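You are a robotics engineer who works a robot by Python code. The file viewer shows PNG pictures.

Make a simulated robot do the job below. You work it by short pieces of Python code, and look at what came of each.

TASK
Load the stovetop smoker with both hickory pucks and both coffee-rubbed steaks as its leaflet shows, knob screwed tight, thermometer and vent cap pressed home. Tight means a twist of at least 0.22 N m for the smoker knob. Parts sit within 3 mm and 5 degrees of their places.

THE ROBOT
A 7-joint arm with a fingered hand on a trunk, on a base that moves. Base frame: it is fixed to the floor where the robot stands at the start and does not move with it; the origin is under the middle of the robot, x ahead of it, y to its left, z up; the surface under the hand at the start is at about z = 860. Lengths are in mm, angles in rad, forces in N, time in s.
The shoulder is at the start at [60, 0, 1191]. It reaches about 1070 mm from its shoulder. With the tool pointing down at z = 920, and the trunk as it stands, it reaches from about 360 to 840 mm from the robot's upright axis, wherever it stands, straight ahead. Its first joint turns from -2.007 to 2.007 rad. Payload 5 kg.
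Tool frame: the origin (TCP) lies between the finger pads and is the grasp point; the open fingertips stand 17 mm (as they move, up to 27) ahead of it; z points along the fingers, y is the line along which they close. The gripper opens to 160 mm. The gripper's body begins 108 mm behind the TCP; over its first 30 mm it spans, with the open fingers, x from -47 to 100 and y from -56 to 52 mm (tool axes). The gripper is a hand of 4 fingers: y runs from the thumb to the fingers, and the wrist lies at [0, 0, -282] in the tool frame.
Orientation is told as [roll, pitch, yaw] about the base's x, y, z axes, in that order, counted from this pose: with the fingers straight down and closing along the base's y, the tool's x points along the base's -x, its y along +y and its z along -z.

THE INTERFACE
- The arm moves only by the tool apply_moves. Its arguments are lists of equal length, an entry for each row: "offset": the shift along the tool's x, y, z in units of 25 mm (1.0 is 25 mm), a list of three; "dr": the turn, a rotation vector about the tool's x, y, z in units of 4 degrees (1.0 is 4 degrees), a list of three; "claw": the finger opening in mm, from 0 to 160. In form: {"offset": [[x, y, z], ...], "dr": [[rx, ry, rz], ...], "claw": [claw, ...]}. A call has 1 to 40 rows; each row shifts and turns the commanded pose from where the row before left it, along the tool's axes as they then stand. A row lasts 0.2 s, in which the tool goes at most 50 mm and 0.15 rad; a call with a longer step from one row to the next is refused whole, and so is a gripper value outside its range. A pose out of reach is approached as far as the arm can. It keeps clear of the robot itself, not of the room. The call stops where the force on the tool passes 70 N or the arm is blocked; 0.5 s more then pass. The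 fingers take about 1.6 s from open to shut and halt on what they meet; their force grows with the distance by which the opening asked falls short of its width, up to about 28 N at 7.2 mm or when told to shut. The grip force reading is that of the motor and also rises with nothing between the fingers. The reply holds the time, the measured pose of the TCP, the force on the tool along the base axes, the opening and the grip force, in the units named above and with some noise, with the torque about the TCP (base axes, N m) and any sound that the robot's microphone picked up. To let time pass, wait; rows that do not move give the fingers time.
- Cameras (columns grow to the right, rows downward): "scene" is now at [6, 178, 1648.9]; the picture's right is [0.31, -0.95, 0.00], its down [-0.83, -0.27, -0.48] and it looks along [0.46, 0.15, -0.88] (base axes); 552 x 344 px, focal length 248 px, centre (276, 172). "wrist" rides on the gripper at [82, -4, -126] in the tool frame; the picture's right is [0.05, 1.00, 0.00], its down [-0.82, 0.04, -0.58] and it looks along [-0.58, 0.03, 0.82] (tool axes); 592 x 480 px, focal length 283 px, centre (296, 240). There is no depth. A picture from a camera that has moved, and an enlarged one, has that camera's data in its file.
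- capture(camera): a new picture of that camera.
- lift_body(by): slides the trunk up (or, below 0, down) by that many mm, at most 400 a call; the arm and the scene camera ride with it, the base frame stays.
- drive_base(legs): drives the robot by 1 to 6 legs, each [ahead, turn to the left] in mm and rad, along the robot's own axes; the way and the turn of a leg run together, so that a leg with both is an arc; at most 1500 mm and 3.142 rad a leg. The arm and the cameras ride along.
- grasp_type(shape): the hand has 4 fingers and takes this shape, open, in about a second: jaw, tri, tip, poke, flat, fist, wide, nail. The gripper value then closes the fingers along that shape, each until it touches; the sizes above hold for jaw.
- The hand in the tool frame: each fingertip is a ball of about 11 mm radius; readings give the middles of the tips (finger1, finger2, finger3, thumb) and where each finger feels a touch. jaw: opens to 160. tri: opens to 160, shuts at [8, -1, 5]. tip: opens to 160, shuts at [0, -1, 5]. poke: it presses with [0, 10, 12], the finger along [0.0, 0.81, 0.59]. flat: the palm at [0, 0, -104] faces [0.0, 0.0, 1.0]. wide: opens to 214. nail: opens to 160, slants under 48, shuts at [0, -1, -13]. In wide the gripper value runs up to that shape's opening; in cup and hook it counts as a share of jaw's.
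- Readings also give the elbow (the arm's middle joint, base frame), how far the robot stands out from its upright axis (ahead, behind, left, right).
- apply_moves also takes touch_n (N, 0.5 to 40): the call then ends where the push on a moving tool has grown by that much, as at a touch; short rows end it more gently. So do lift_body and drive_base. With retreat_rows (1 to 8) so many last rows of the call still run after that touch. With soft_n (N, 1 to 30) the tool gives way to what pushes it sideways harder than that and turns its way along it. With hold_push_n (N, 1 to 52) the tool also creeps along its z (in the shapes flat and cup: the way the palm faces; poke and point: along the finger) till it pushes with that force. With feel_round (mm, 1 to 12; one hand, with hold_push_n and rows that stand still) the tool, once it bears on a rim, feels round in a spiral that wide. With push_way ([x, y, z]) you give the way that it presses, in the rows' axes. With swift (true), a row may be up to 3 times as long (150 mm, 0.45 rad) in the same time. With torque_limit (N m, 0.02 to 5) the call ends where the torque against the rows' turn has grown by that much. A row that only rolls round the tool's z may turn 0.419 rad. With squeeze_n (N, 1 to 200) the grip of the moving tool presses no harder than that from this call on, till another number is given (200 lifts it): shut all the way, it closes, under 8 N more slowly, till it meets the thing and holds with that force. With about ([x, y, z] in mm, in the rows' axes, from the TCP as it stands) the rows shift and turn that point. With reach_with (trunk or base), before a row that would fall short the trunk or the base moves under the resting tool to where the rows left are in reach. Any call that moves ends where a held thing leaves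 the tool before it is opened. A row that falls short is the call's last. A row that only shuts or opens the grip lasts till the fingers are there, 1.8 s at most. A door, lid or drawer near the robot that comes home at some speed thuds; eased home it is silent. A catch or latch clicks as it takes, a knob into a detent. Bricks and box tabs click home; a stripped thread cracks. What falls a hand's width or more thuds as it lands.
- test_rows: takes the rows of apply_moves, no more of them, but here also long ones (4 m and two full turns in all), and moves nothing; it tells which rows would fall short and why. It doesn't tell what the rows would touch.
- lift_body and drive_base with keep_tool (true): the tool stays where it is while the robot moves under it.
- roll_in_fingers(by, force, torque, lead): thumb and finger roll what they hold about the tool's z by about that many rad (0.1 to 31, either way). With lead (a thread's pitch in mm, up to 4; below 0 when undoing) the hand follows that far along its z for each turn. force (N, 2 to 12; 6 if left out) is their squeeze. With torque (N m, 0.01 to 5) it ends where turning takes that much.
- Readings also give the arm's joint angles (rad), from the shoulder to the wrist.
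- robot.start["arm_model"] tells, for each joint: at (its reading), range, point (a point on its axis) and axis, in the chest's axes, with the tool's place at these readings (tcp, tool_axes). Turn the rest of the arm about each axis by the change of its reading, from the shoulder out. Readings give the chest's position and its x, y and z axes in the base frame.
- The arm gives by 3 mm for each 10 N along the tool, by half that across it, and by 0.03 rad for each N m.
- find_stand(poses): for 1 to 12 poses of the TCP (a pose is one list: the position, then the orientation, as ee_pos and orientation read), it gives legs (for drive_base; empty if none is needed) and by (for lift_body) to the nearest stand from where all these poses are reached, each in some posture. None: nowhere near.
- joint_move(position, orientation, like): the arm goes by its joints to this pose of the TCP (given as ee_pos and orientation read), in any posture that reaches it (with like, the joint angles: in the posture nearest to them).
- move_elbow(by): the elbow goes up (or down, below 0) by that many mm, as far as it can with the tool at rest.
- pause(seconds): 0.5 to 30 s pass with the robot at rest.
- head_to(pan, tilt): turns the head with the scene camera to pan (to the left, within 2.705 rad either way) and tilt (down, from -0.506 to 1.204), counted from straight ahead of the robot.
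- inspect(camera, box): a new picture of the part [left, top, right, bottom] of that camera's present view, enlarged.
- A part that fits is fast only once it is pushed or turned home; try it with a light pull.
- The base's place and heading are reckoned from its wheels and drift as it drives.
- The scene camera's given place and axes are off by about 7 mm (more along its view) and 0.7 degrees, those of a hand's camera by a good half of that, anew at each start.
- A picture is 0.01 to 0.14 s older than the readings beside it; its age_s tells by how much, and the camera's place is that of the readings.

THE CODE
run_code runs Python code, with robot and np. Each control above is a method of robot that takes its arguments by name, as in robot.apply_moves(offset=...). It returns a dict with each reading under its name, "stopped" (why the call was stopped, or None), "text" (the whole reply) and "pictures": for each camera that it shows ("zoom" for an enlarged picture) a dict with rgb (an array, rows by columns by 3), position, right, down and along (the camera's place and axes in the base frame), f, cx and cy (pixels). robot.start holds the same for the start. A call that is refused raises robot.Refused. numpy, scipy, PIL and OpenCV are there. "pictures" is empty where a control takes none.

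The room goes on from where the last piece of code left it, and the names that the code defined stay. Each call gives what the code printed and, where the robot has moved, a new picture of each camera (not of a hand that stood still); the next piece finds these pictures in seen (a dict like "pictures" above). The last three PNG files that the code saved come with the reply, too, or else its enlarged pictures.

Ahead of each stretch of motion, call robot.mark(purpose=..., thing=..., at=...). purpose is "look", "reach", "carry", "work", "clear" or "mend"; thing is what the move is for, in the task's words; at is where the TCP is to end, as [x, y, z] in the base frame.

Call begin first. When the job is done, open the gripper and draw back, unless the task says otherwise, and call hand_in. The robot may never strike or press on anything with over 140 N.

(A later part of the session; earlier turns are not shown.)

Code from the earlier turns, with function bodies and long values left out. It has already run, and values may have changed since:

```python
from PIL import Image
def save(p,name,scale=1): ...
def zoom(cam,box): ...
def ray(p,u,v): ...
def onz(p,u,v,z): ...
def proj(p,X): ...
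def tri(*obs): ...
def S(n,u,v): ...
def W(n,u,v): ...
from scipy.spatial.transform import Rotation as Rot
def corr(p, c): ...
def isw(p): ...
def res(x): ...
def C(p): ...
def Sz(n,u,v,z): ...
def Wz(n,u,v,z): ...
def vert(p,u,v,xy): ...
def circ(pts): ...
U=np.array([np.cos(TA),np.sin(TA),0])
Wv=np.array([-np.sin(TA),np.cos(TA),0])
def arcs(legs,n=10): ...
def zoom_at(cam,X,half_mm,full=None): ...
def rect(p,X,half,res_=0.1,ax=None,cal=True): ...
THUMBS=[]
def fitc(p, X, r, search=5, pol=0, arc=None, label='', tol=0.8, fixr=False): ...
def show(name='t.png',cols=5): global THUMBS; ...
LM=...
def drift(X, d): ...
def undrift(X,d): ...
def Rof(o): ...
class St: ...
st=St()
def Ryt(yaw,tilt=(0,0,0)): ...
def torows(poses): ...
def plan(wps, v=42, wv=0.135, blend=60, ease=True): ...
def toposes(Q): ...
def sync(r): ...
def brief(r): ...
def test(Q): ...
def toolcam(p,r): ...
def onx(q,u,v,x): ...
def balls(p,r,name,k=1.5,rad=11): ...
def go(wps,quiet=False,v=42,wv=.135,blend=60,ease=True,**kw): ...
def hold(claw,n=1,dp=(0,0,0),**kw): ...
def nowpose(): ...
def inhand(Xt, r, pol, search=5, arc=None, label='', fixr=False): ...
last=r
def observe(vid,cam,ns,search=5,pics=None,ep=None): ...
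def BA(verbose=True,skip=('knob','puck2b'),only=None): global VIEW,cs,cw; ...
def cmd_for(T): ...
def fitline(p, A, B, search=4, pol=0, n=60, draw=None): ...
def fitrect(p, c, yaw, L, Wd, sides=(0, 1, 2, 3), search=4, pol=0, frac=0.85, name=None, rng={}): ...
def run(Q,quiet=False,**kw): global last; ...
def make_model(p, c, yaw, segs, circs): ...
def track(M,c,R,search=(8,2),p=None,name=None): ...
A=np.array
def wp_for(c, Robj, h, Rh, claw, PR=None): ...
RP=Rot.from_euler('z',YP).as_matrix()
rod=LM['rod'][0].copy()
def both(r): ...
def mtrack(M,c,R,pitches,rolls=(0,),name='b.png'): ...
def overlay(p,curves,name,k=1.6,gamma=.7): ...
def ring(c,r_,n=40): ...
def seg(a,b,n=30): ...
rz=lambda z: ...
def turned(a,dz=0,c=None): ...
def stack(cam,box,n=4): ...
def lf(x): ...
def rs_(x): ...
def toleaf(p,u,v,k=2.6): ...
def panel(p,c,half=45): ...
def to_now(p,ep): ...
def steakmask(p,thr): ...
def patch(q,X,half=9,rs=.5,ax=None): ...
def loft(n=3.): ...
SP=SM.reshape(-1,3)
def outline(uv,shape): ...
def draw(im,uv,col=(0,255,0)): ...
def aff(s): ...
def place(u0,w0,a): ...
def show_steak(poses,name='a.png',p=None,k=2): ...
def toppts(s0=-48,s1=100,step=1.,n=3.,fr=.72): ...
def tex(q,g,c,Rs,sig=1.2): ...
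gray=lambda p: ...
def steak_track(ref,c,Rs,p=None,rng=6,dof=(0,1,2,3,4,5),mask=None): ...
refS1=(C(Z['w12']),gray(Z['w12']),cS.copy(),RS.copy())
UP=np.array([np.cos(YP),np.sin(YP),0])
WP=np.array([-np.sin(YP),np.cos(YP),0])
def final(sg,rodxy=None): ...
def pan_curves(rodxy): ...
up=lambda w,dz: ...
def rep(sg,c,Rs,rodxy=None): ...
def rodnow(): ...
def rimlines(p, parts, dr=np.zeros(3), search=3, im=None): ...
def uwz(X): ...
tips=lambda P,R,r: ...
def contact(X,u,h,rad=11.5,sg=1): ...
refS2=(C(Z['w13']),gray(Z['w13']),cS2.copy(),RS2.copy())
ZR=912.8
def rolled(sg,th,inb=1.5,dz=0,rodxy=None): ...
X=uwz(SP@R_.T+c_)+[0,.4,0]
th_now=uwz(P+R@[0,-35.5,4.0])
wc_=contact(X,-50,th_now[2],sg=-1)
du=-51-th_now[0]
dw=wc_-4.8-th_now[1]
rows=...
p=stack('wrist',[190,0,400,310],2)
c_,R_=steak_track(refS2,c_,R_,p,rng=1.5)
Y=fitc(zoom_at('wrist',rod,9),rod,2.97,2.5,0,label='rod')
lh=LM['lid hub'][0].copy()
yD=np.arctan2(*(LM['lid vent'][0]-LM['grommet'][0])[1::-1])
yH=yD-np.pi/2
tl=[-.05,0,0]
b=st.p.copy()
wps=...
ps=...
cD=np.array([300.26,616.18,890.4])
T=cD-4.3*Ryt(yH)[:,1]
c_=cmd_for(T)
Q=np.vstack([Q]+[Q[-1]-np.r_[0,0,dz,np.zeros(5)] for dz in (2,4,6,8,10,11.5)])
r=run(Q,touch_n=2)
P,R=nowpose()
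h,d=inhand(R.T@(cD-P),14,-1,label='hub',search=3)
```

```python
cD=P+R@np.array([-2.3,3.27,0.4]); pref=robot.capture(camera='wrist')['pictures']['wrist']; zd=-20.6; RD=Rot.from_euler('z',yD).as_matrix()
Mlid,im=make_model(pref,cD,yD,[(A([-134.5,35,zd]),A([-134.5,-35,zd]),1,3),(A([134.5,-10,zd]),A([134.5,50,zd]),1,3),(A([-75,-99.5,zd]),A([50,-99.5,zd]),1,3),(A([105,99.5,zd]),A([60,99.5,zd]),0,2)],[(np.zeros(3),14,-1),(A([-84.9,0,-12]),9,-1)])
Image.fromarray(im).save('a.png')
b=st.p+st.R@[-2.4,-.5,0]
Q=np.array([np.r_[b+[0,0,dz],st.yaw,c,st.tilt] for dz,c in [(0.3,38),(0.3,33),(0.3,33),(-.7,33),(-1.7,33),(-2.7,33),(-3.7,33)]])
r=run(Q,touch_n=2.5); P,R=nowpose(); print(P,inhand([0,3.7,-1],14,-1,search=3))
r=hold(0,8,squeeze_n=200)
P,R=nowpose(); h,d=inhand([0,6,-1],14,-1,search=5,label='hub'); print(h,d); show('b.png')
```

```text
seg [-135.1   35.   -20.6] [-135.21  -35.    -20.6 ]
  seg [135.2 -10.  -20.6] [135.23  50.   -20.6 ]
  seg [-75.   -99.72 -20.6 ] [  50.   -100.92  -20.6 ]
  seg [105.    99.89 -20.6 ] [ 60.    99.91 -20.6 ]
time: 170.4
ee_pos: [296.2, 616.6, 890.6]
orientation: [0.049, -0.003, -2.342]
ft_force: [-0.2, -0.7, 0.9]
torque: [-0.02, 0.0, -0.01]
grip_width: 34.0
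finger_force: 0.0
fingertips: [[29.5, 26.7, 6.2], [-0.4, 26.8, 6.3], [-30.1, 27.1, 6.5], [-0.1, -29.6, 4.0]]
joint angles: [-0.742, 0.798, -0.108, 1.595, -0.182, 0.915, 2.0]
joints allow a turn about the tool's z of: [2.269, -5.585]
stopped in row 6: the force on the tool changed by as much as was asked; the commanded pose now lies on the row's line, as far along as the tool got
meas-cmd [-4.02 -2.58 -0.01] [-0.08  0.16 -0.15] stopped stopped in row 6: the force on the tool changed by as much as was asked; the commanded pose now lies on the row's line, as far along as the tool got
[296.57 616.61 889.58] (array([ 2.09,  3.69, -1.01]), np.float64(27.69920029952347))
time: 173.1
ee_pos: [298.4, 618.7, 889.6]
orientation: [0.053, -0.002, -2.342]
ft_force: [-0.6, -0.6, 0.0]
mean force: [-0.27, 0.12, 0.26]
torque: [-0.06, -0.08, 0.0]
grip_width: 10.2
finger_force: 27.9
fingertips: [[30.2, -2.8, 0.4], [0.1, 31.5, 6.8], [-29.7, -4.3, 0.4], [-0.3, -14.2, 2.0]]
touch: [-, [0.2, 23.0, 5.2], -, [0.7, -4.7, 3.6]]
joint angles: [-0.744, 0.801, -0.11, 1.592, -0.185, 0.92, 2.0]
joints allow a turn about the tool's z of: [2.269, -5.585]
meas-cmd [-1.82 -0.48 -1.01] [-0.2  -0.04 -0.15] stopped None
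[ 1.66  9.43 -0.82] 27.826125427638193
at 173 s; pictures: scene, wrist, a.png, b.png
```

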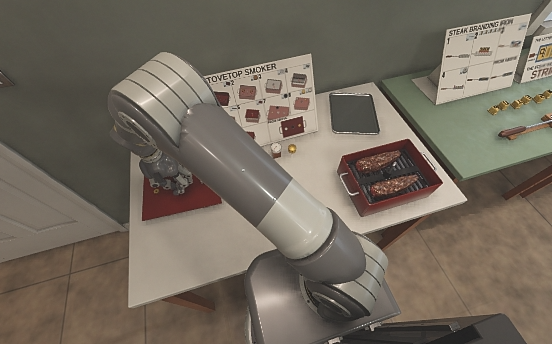

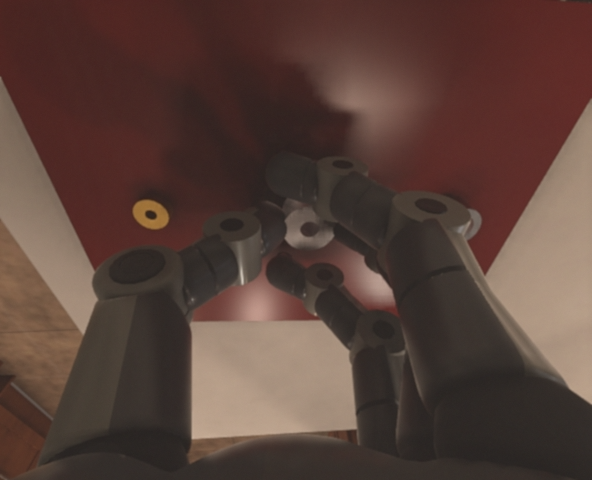

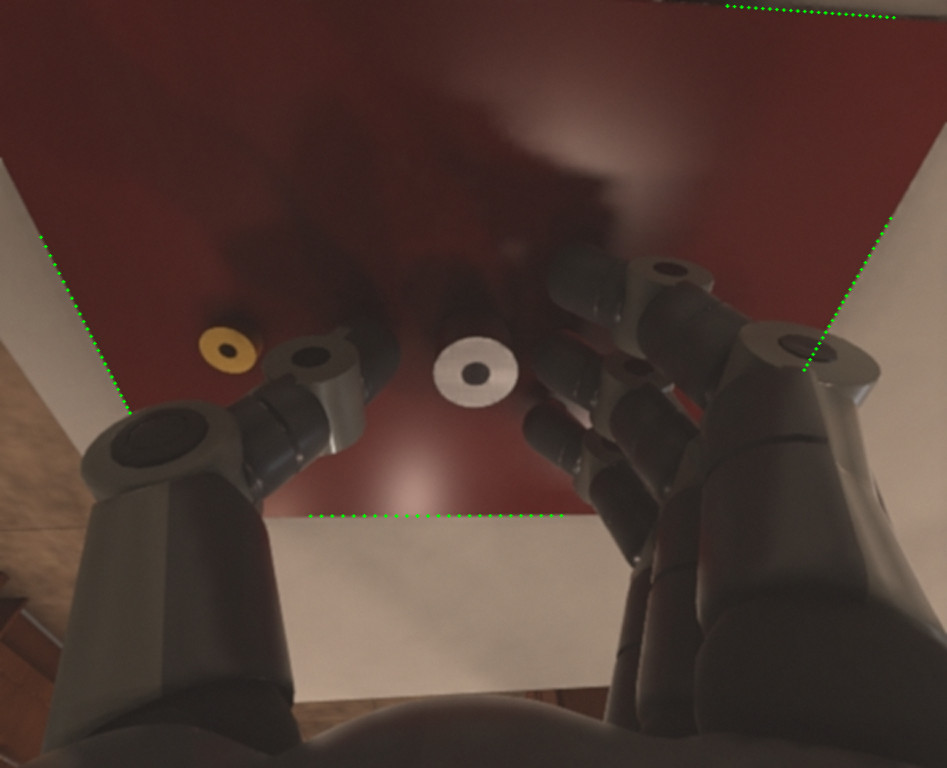

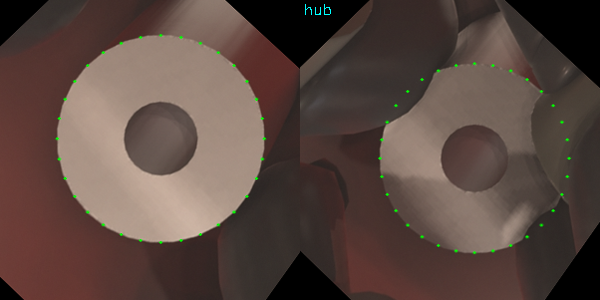

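```python
robot.mark(purpose='reach',thing='lid',at=[298,618,886])
r=hold(0,7,squeeze_n=4,hold_push_n=9)
r=hold(0,9,squeeze_n=25,hold_push_n=9)
P,R=nowpose(); h,d=inhand([0,7,-3],14,-1,search=5,label='hub'); print(P,h,d); show('b.png')
Mlid['segs']=Mlid['segs'][:3]; Mlid['segs'][2]=(A([-70,-100.2,zd]),A([30,-100.2,zd]),1); Mlid['segs'][1]=(A([135.2,10,zd]),A([135.2,55,zd]),1)
cD,RD=track(Mlid,P+R@h,RD,search=(3,1.5),name='a.png'); hD,RhD=R.T@(cD-P),R.T@RD; print(hD); THUMBS.clear()
```

```text
time: 174.7
ee_pos: [299.7, 617.8, 890.6]
orientation: [0.045, 0.0, -2.341]
ft_force: [-0.5, -4.0, 9.4]
mean force: [-0.09, -2.38, 7.27]
torque: [-0.01, 0.0, -0.02]
grip_width: 9.7
finger_force: 4.2
fingertips: [[29.4, 7.3, 4.6], [0.7, 29.6, 6.7], [-29.8, 6.3, 5.4], [0.1, -15.8, 3.9]]
touch: [-, [-0.4, 21.7, 6.1], -, [0.7, -12.3, 10.4]]
joint angles: [-0.738, 0.801, -0.108, 1.595, -0.178, 0.908, 1.998]
joints allow a turn about the tool's z of: [2.269, -5.585]
meas-cmd [-0.52 -1.38 -0.01] [ 0.2   0.21 -0.09] stopped None
time: 176.7
ee_pos: [297.7, 618.7, 888.5]
orientation: [0.049, 0.001, -2.343]
ft_force: [-1.7, -1.3, 7.5]
mean force: [-0.84, -1.51, 8.65]
torque: [-0.11, -0.08, -0.04]
grip_width: 8.8
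finger_force: 24.8
fingertips: [[29.7, -3.2, 0.6], [0.5, 31.5, 7.1], [-29.8, -4.3, 0.9], [0.2, -14.1, 3.3]]
touch: [-, [-0.4, 23.4, 6.2], -, [-0.4, -6.0, 5.7]]
joint angles: [-0.742, 0.805, -0.11, 1.592, -0.18, 0.911, 2.0]
joints allow a turn about the tool's z of: [2.269, -5.585]
meas-cmd [-2.52 -0.48 -2.11] [ 0.08  0.   -0.2 ] stopped None
[295.57 618.56 887.23] [ 1.95  9.66 -2.87] 27.641091363573505
  obj [303.29 612.64 889.35] rpy [ -0.1    0.05 -44.32] cost 4.3 sd [0.07 0.07 0.09] [0.08 0.06 0.07]
[ 1.14  9.75 -1.65]
at 177 s; pictures: scene, wrist, b.png, a.png
```

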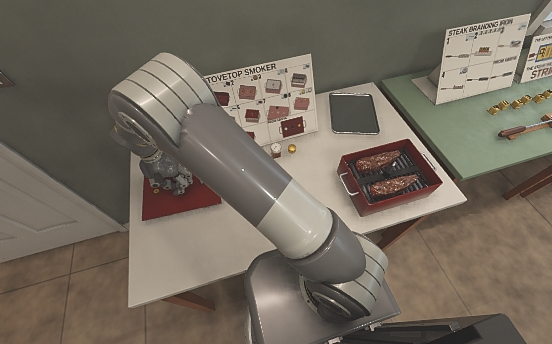

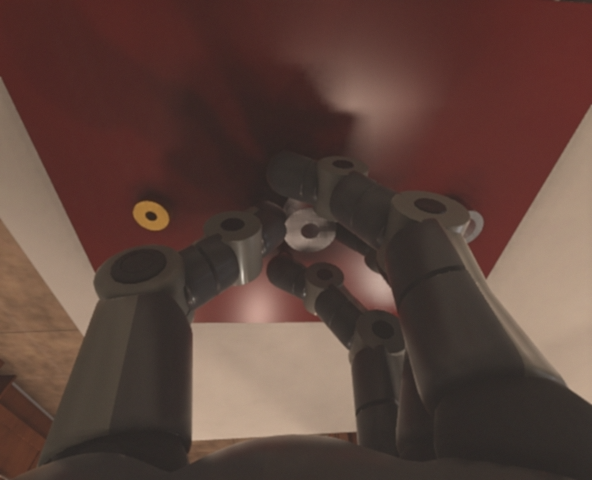

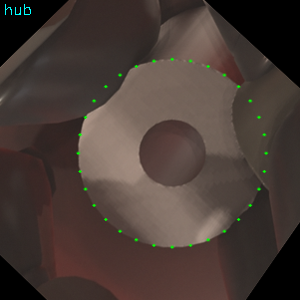

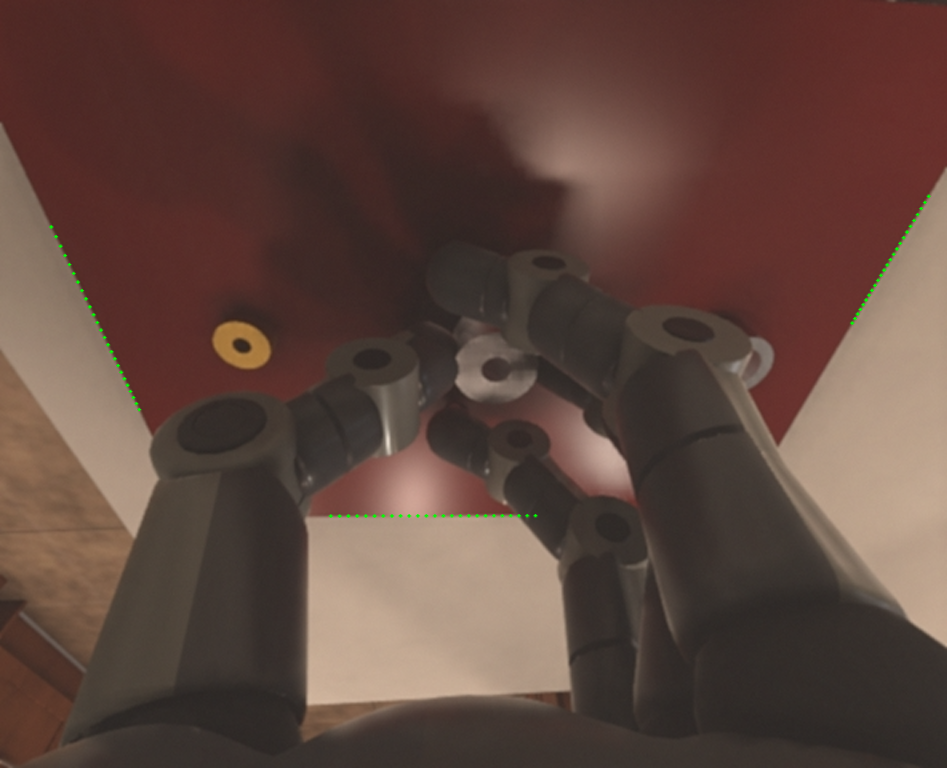

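```python
robot.mark(purpose='carry',thing='lid',at=[698,5,982])
r=go([(st.p+[0,0,32],st.yaw,0,st.tilt)],v=9)
P,R=nowpose(); h,d=inhand(hD,14,-1,search=4); print(h,d)
cD,RD=mtrack(Mlid,P+R@h,Rot.from_euler('z',yD).as_matrix(),np.arange(-4,10,.7),np.arange(-3,3.1,.75),name='a.png'); hD,RhD=R.T@(cD-P),R.T@RD; print(hD); show('b.png')
```

```text
time: 178.8
ee_pos: [298.0, 616.5, 914.6]
orientation: [0.047, -0.001, -2.341]
ft_force: [1.1, 0.1, -6.5]
torque: [0.05, 0.06, -0.02]
grip_width: 6.7
finger_force: 25.5
fingertips: [[29.7, -3.2, 0.6], [0.0, 29.8, 7.2], [-29.8, -4.3, 0.9], [-0.6, -14.5, 3.4]]
touch: [-, [0.0, 22.9, 7.0], -, [0.2, -5.4, 3.8]]
joint angles: [-0.747, 0.756, -0.115, 1.602, -0.192, 0.956, 1.983]
joints allow a turn about the tool's z of: [2.269, -5.411]
meas-cmd [-2.22 -2.68 -8.01] [ 0.08  0.16 -0.09] stopped None
[ 2.4   9.13 -1.68] 27.417942712249303
  start (np.float64(0.0), np.float64(0.20000000000000107), 0, -2)
  obj [304.65 611.23 912.98] rpy [  0.16   0.48 -44.35] cost 2.8 sd [0.07 0.07 0.08] [0.07 0.06 0.07]
[1.26 9.25 0.05]
at 179 s; pictures: scene, wrist, a.png, b.png
```

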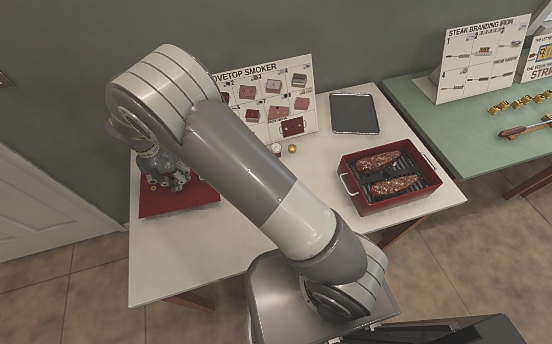

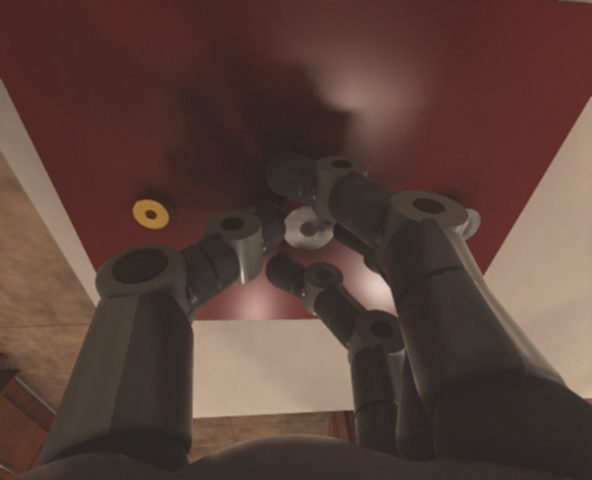

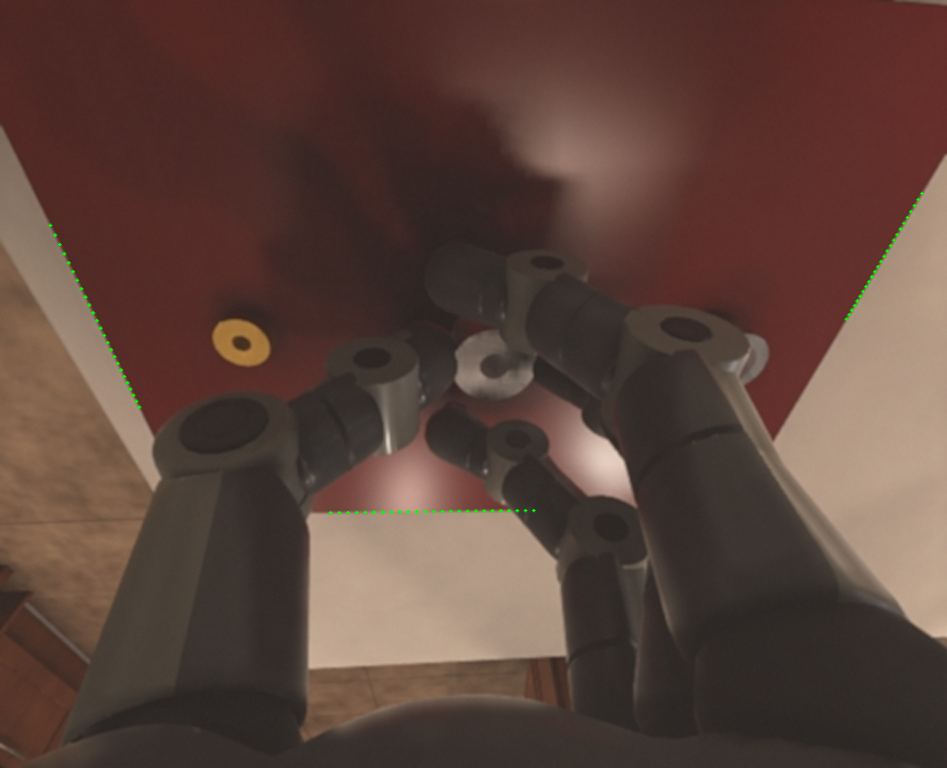

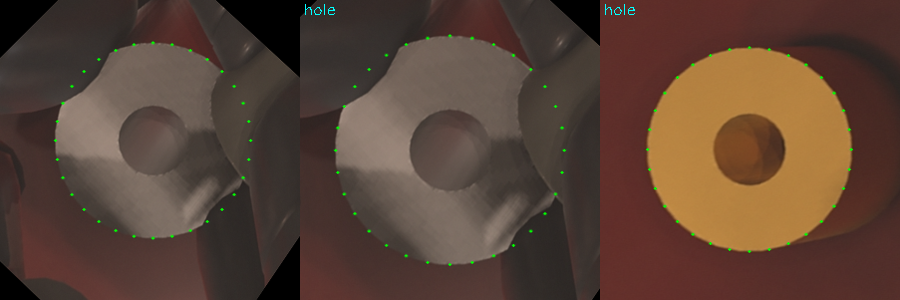

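```python
r=robot.pause(seconds=2); last=r; print(r['fingertips'],r['touch'],r['ft_force'],r['finger_force'])
P,R=nowpose(); cD,RD=track(Mlid,P+R@hD,R@RhD,search=(2,1.2)); h2=R.T@(cD-P); print(h2,h2-hD); hD,RhD=h2,R.T@RD; THUMBS.clear()
```

```text
[[30.0, -4.3, 1.6], [0.0, 29.8, 7.2], [-29.8, -4.3, 0.9], [-0.6, -14.5, 3.4]] [None, [-0.2, 23.4, 6.5], None, [-0.2, -5.0, 4.1]] [-0.6, -0.3, -6.9] 25.0
  obj [304.68 611.37 912.97] rpy [ -0.28   0.53 -44.3 ] cost 2.4 sd [0.07 0.07 0.08] [0.06 0.05 0.07]
[1.3  9.23 0.05] [ 0.04 -0.01  0.  ]
at 181 s; pictures: scene, wrist, 729_zoom.png, 731_zoom.png, 733_zoom.png
```

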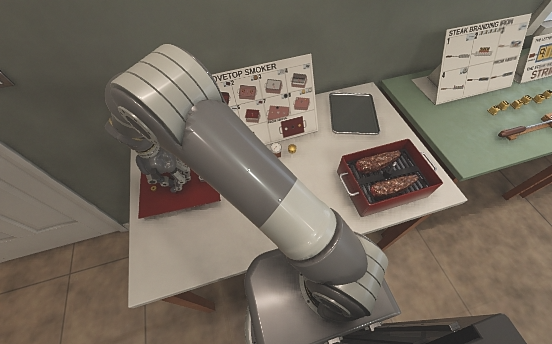

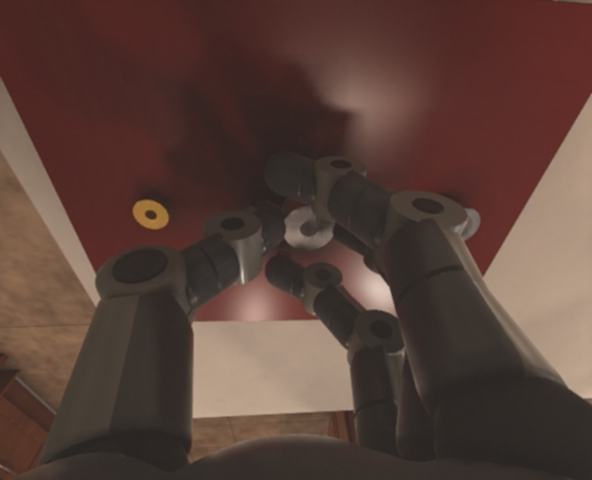

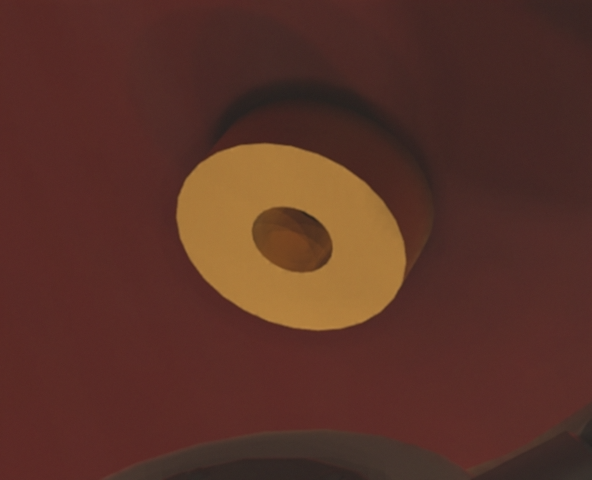

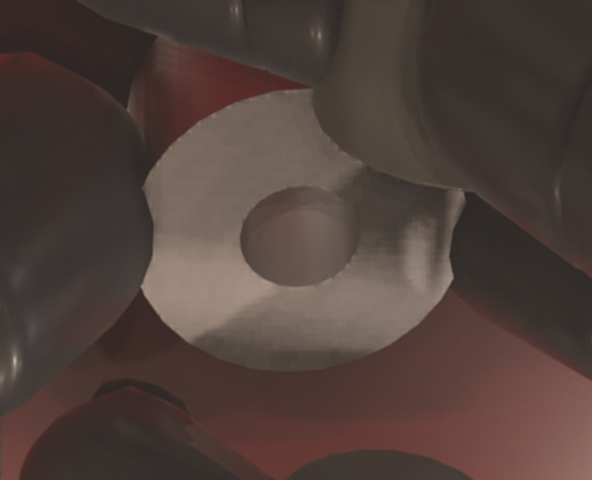

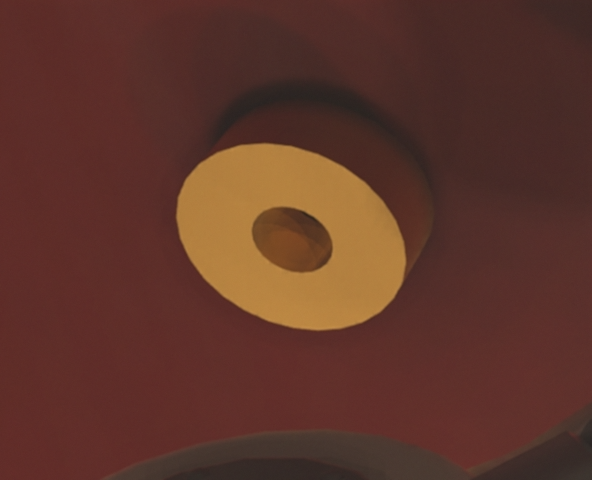

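```python
def smooth(wps,n,blend=120):
    D=plan(wps,v=1.,wv=.004,blend=blend,ease=False); D=np.vstack([np.r_[st.p,st.yaw,st.claw,st.tilt],D]); t=np.arange(1,n+1)/n
    v=np.minimum(1,np.minimum(t-.5/n,1-t+.5/n)/.25); s=np.cumsum(v)/v.sum()*(len(D)-1)
    return np.stack([np.interp(s,np.arange(len(D)),D[:,j]) for j in range(8)],1)
PR=(P,R)
w1=wp_for(U*-120+Wv*610+[0,0,975],RP,hD,RhD,0,PR); w2=wp_for(U*170+Wv*535+[0,0,1048],RP,hD,RhD,0,PR)
w3=wp_for([rod[0],rod[1],1048],RP,hD,RhD,0,PR); w4=wp_for([rod[0],rod[1],1036],RP,hD,RhD,0,PR)
Q=smooth([w1,w2,w3,w4],40); print(np.linalg.norm(np.diff(Q[:,:3],axis=0),axis=1).max()); print(uwz(Q[-12:,:3]+[0,0,ZR])); r=test(Q)
if r['text'].startswith('every'):
    r=run(Q)
    P,R=nowpose(); h,d=inhand(hD,14,-1,search=4); print(h,d)
    Ml2=dict(segs=[(a,b,0) for a,b,_ in Mlid['segs']],circs=Mlid['circs'])
    cD,RD=mtrack(Ml2,P+R@h,RP,np.arange(-5,5,.7),np.arange(-3,3.1,.75),name='a.png'); hD,RhD=R.T@(cD-P),R.T@RD; print(hD,'bottom hole',cD+RD@[0,0,-24],rod); THUMBS.clear()
```

```text
25.583251248030944
[[-154.98   31.23 1057.54]
 [-129.88   26.3  1057.54]
 [-106.03   21.61 1057.46]
 [ -84.7    17.42 1057.17]
 [ -65.88   13.72 1056.66]
 [ -49.58   10.52 1055.92]
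 [ -35.8     7.81 1054.95]
 [ -24.57    5.61 1053.72]
 [ -15.93    3.91 1052.13]
 [ -10.07    2.76 1049.97]
 [  -8.44    2.44 1046.82]
 [  -8.44    2.44 1045.54]]
40 every row is in reach
fingertips at the last pose, as now bent (base frame): [[715.0, 32.0, 1035.0], [721.0, -13.0, 1030.0], [676.0, -14.0, 1034.0], [687.0, 16.0, 1032.0]]
time: 189.2
ee_pos: [700.3, 4.7, 1036.3]
orientation: [0.054, 0.004, -2.287]
ft_force: [-0.7, -0.1, -7.1]
torque: [0.02, 0.07, -0.02]
grip_width: 4.8
finger_force: 25.1
fingertips: [[30.0, -4.3, 1.6], [-1.0, 29.5, 6.5], [-30.1, -4.4, 0.8], [-1.0, -15.7, 3.6]]
touch: [-, [1.0, 21.8, 7.3], -, [0.5, -5.6, 5.8]]
joint angles: [0.237, 0.276, -0.716, 2.117, -0.023, 0.908, 0.243]
joints allow a turn about the tool's z of: [4.712, -3.491]
meas-cmd [ 1.05 -2.95 -9.24] [ 0.16  0.26 -0.05] stopped None
[ 2.9  8.  -0. ] 27.405445223276185
  start (np.float64(0.0), np.float64(-1.4999999999999991), 1, -1)
  obj [ 706.52    1.37 1034.77] rpy [  0.39  -1.38 -40.15] cost 9.8 sd [0.08 0.11 0.17] [0.07 0.09 0.08]
[2.38 8.14 0.79] bottom hole [ 707.06    1.12 1010.78] [703.99   0.26 994.29]
at 189 s; pictures: scene, wrist, a.png
```

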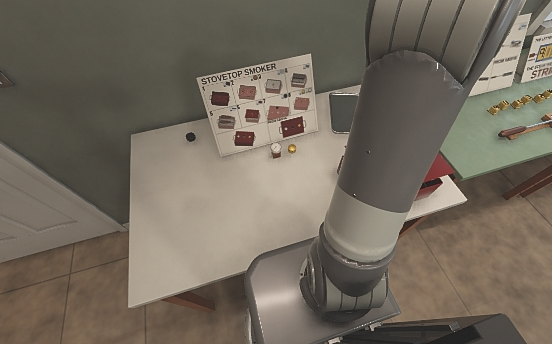

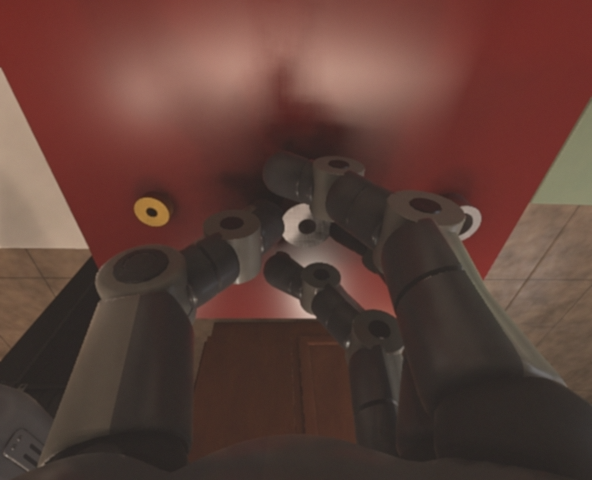

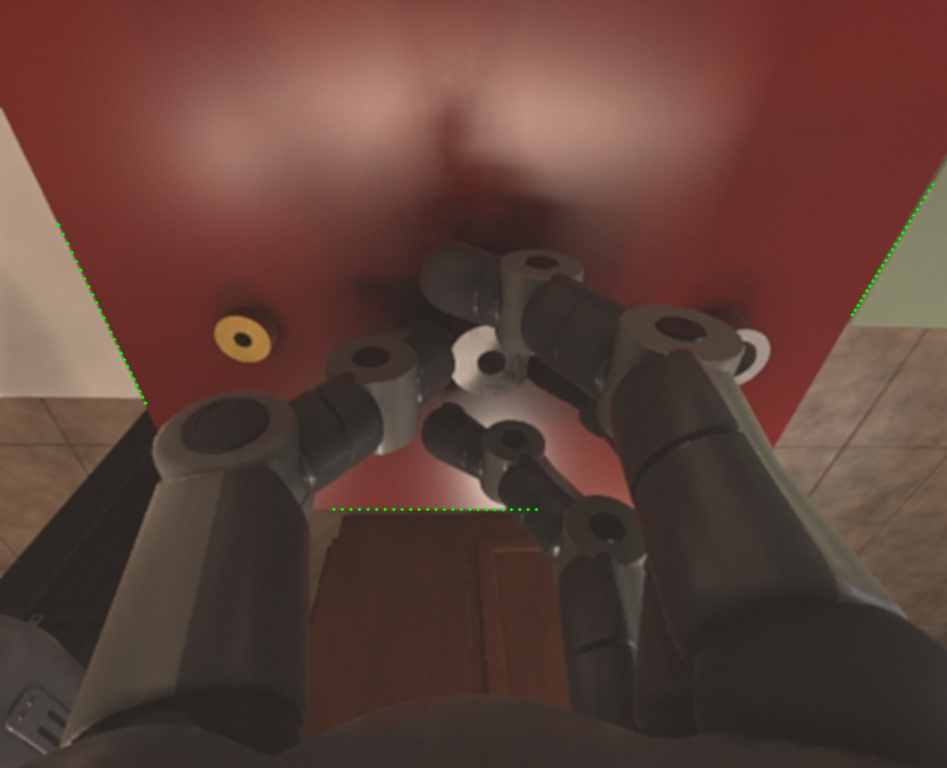

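```python
def eepose(): return np.array(last['ee_pos'],float),Rof(last['orientation'])
Pe,Re=eepose(); print(P,Pe)
w=wp_for([rod[0],rod[1],1024],RP,hD,RhD,0,(.4*P+.6*Pe,R))
Q=plan([w],v=4,wv=.012); Q=np.vstack([Q,Q[-1],Q[-1]]); r=run(Q)
P,R=nowpose(); Pe,Re=eepose(); cD,RD=track(Ml2,P+R@hD,R@RhD,search=(2,1.2)); hD,RhD=R.T@(cD-P),R.T@RD; THUMBS.clear()
print(hD,'bottom hole cam',cD+RD@[0,0,-24],'ee',cD+RD@[0,0,-24]+Pe-P,rod)
```

```text
[ 698.79    4.92 1035.11] [ 700.3    4.7 1036.3]
time: 190.7
ee_pos: [695.9, 5.5, 1023.0]
orientation: [0.026, 0.0, -2.303]
ft_force: [0.4, 0.2, -6.3]
mean force: [0.28, 0.15, -7.11]
torque: [0.02, 0.04, -0.02]
grip_width: 4.8
finger_force: 25.1
fingertips: [[30.0, -4.3, 1.6], [-1.0, 29.5, 6.5], [-30.1, -4.4, 0.8], [-1.0, -15.7, 3.6]]
touch: [-, [0.6, 22.2, 7.3], -, [0.2, -5.6, 5.5]]
joint angles: [0.264, 0.309, -0.7, 2.115, 0.019, 0.909, 0.222]
joints allow a turn about the tool's z of: [4.712, -3.491]
meas-cmd [  0.01  -1.32 -11.27] [0.45 0.31 0.14] stopped None
  obj [ 702.56    2.77 1020.89] rpy [  0.06   0.18 -41.54] cost 5.2 sd [0.07 0.08 0.11] [0.07 0.07 0.07]
[2.13 8.12 1.1 ] bottom hole cam [702.52   2.84 996.89] ee [703.33   1.68 998.12] [703.99   0.26 994.29]
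at 191 s; pictures: scene, wrist, 758_zoom.png, 760_zoom.png, 762_zoom.png
```

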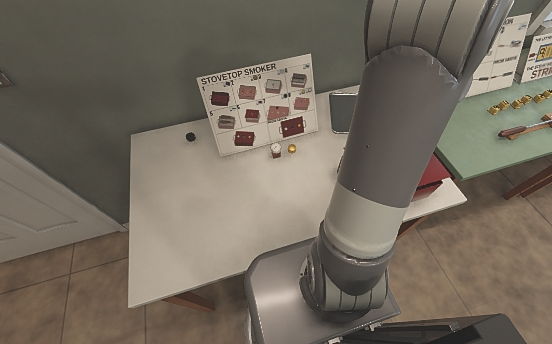

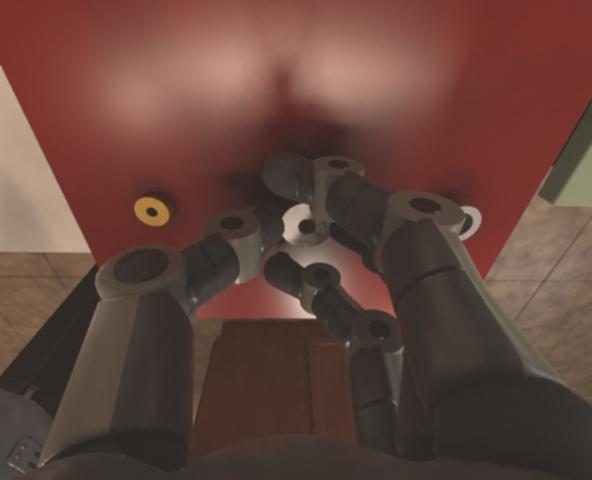

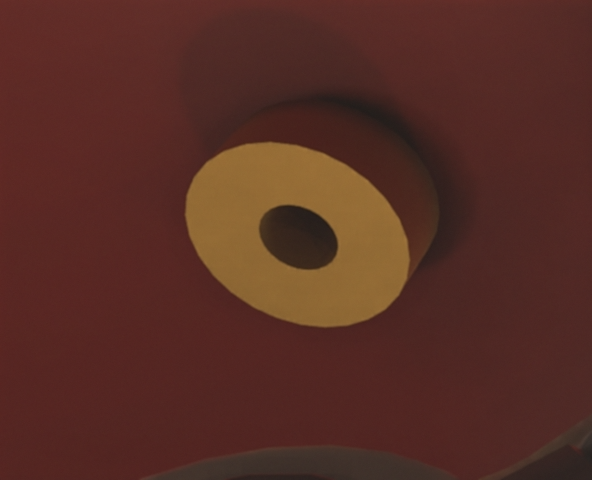

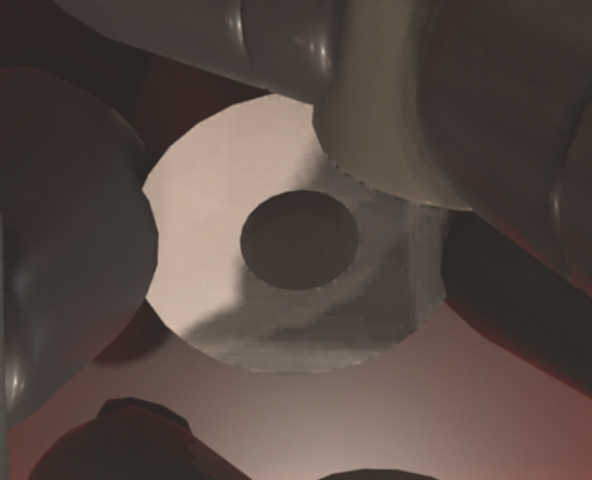

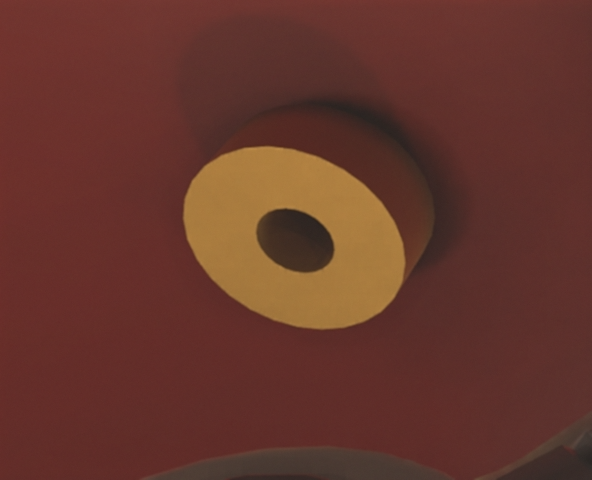

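```python
st.p[2]-=10.5
b=st.p+[1.0,-1.9,0]
Q=np.array([np.r_[b-[0,0,dz],st.yaw+.004,0,st.tilt] for dz in (0,0,1.5,3,5,7,10,14,18,22,25,27)])
r=run(Q,touch_n=4)
P,R=nowpose(); Pe,Re=eepose(); cD,RD=mtrack(Ml2,P+R@hD,RP,np.arange(-2,2.1,.7),np.arange(-2.25,2.3,.75),name='a.png'); hD,RhD=R.T@(cD-P),R.T@RD; THUMBS.clear(); print(hD,cD,cD+Pe-P)
```

```text
time: 193.4
ee_pos: [696.5, 2.6, 1007.0]
orientation: [0.028, 0.0, -2.303]
ft_force: [-0.6, -0.4, -6.2]
torque: [0.04, 0.02, 0.04]
grip_width: 4.7
finger_force: 25.2
fingertips: [[30.0, -4.3, 1.6], [-1.0, 29.5, 6.5], [-30.1, -4.4, 0.8], [-1.0, -15.7, 3.6]]
touch: [-, [1.2, 21.9, 7.2], -, [1.6, -5.9, 5.4]]
joint angles: [0.288, 0.342, -0.682, 2.126, 0.065, 0.867, 0.201]
joints allow a turn about the tool's z of: [4.712, -3.491]
stopped in row 11: the force on the tool changed by as much as was asked; the commanded pose now lies on the row's line, as far along as the tool got
meas-cmd [-0.39 -2.32  0.  ] [ 0.37  0.23 -0.09] stopped stopped in row 11: the force on the tool changed by as much as was asked; the commanded pose now lies on the row's line, as far along as the tool got
  start (np.float64(0.75), np.float64(0.09999999999999964), 0, 0)
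  obj [ 702.13   -0.74 1004.47] rpy [  0.95   0.04 -41.23] cost 8.0 sd [0.08 0.09 0.13] [0.07 0.08 0.08]
[2.16 7.94 1.21] [ 702.13   -0.74 1004.47] [ 703.86   -1.14 1006.02]
at 193 s; pictures: scene, wrist, a.png
```

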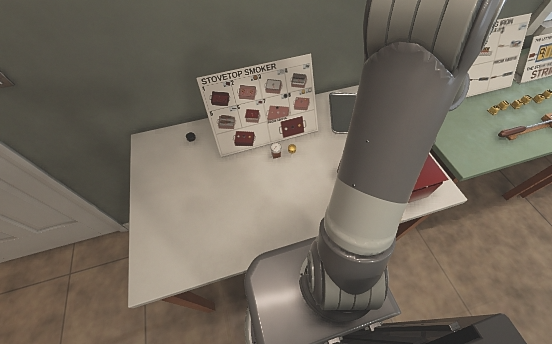

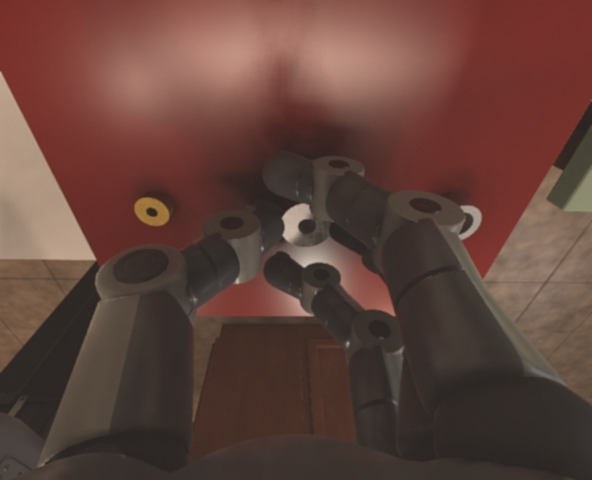

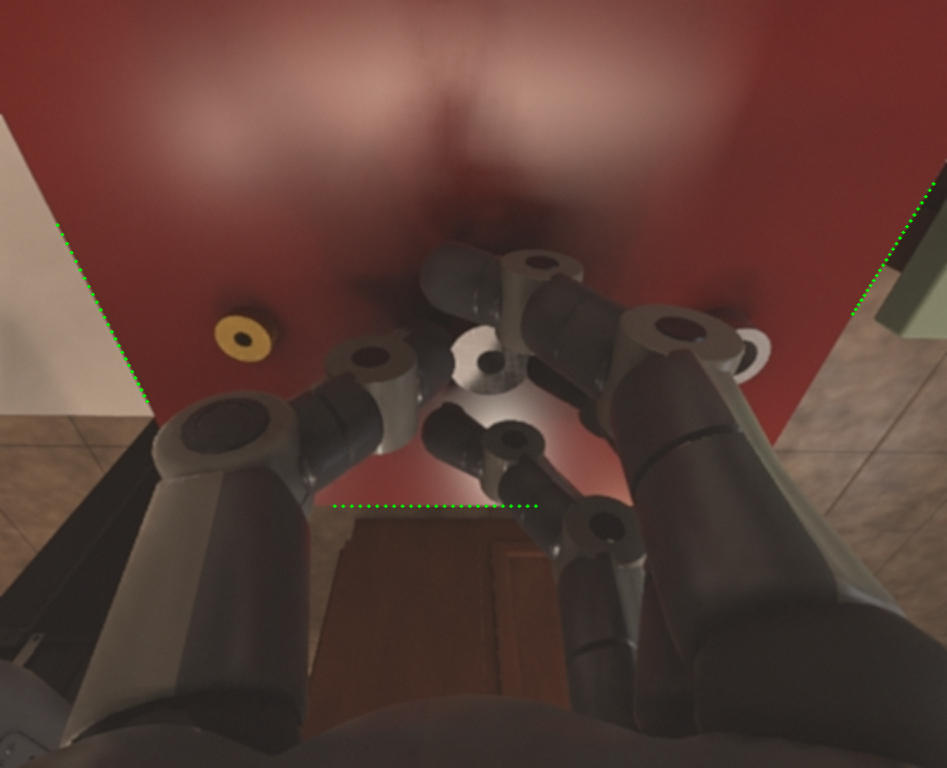

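```python
b=st.p+[.7,1.4,0]
Q=np.array([np.r_[b-[0,0,dz],st.yaw,0,st.tilt] for dz in (0,0,1,2.5,4,6,8,10,12,13)])
r=run(Q,touch_n=5)
P,R=nowpose(); Pe,Re=eepose(); cD,RD=mtrack(Ml2,P+R@hD,RP,np.arange(-2,2.1,.7),np.arange(-2.25,2.3,.75),name='a.png'); hD,RhD=R.T@(cD-P),R.T@RD; print(hD,cD,cD+Pe-P); show('b.png')
```

```text
time: 195.6
ee_pos: [695.8, 4.6, 994.8]
orientation: [0.028, 0.001, -2.303]
ft_force: [0.6, -0.2, -6.8]
torque: [0.05, 0.03, 0.01]
grip_width: 4.7
finger_force: 24.8
fingertips: [[30.0, -4.3, 1.6], [-1.0, 29.5, 6.5], [-30.1, -4.4, 0.8], [-1.0, -15.7, 3.6]]
touch: [-, [2.3, 22.2, 6.7], -, [0.8, -6.4, 5.5]]
joint angles: [0.3, 0.368, -0.665, 2.135, 0.101, 0.834, 0.194]
joints allow a turn about the tool's z of: [4.538, -4.014]
meas-cmd [-1.79 -1.72  0.8 ] [ 0.42  0.19 -0.09] stopped None
  start (np.float64(0.0), np.float64(0.09999999999999964), 1, 0)
  obj [703.54   3.09 992.7 ] rpy [ -0.23   0.2  -40.98] cost 4.7 sd [0.07 0.07 0.09] [0.08 0.06 0.07]
[2.27 8.06 1.45] [703.54   3.09 992.7 ] [703.33   0.86 993.57]
at 196 s; pictures: scene, wrist, a.png, b.png
```

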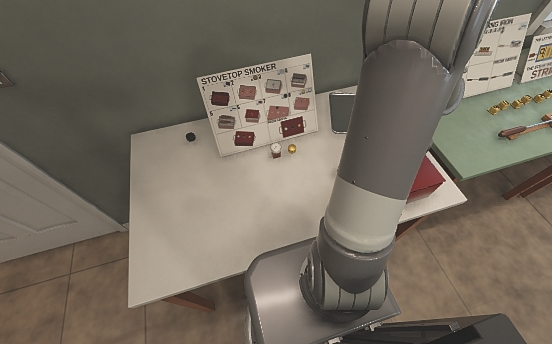

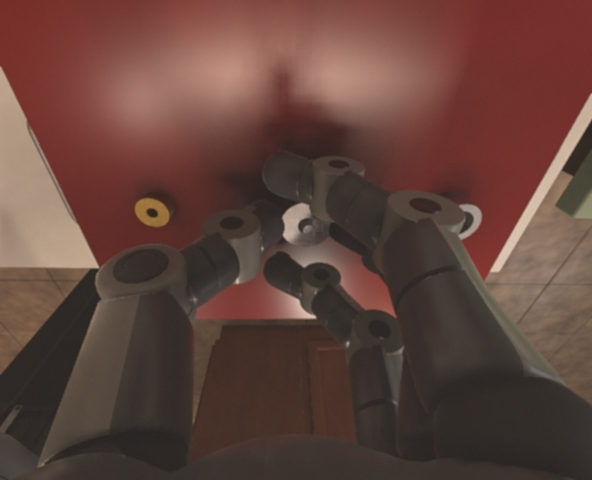

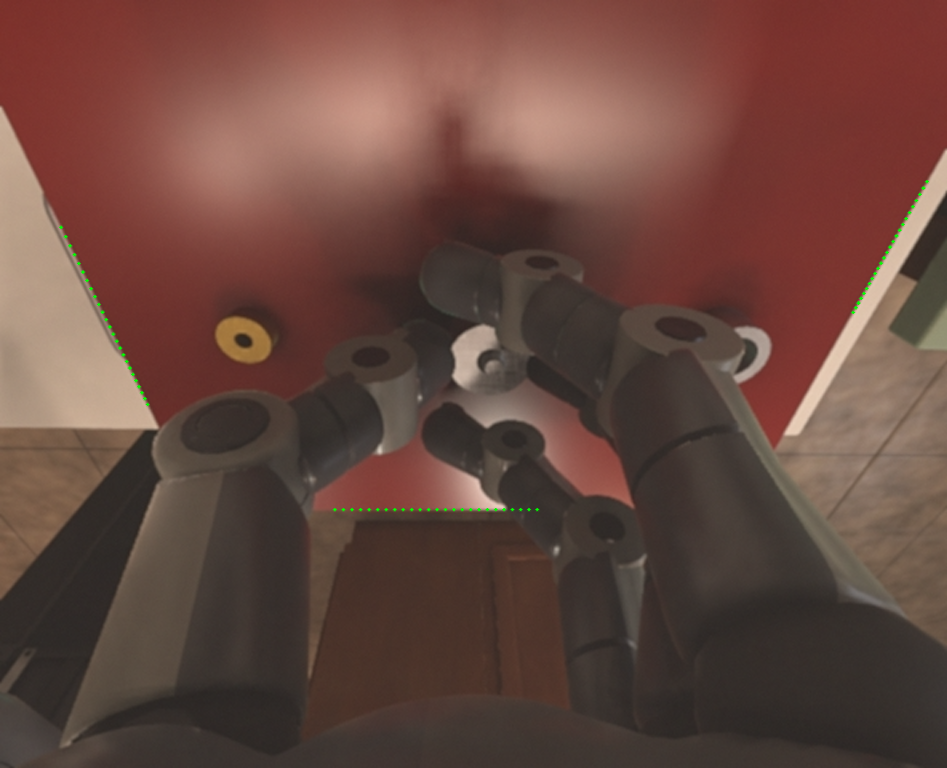

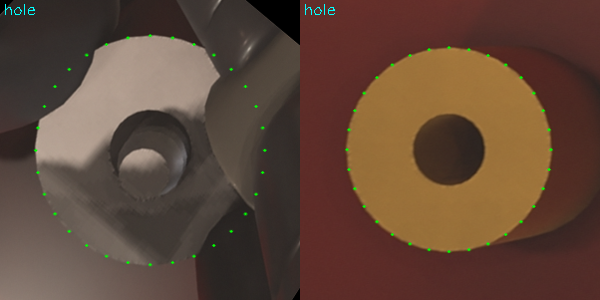

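```python
import inspect as _insp
print(st.p, st.yaw, st.tilt, st.claw)
pw=robot.capture(camera='wrist')['pictures']['wrist']
ps=robot.capture(camera='scene')['pictures']['scene']
save(pw,'w.png',2); save(ps,'s.png',2)
print(last['text'] if isinstance(last,dict) else last)
```

```text
[697.59   6.32 994.  ] -2.301514667326964 [-0.04 -0.   -0.  ] 0.0
time: 195.6
ee_pos: [695.8, 4.6, 994.8]
orientation: [0.028, 0.001, -2.303]
ft_force: [0.6, -0.2, -6.8]
torque: [0.05, 0.03, 0.01]
grip_width: 4.7
finger_force: 24.8
shape: jaw
fingertips: [[30.0, -4.3, 1.6], [-1.0, 29.5, 6.5], [-30.1, -4.4, 0.8], [-1.0, -15.7, 3.6]]
touch: [-, [2.3, 22.2, 6.7], -, [0.8, -6.4, 5.5]]
joint angles: [0.3, 0.368, -0.665, 2.135, 0.101, 0.834, 0.194]
elbow: [408.6, 92.2, 1540.0]
joints allow a turn about the tool's z of: [4.538, -4.014]
trunk travel left (down, up): [-800.0, 190.0]
robot x, y, heading: [214.1, -19.9, 0.85]
stands out: [443.0, 302.0, 345.0, 422.0]
chest position: [213.0, -17.0, 1190.5]
chest axes: [[0.6611, 0.7503, -0.0002], [-0.7503, 0.6611, 0.0003], [0.0004, 0.0, 1.0]]
head pan, tilt: [-0.302, 1.0]
at 196 s; pictures: w.png, s.png
```

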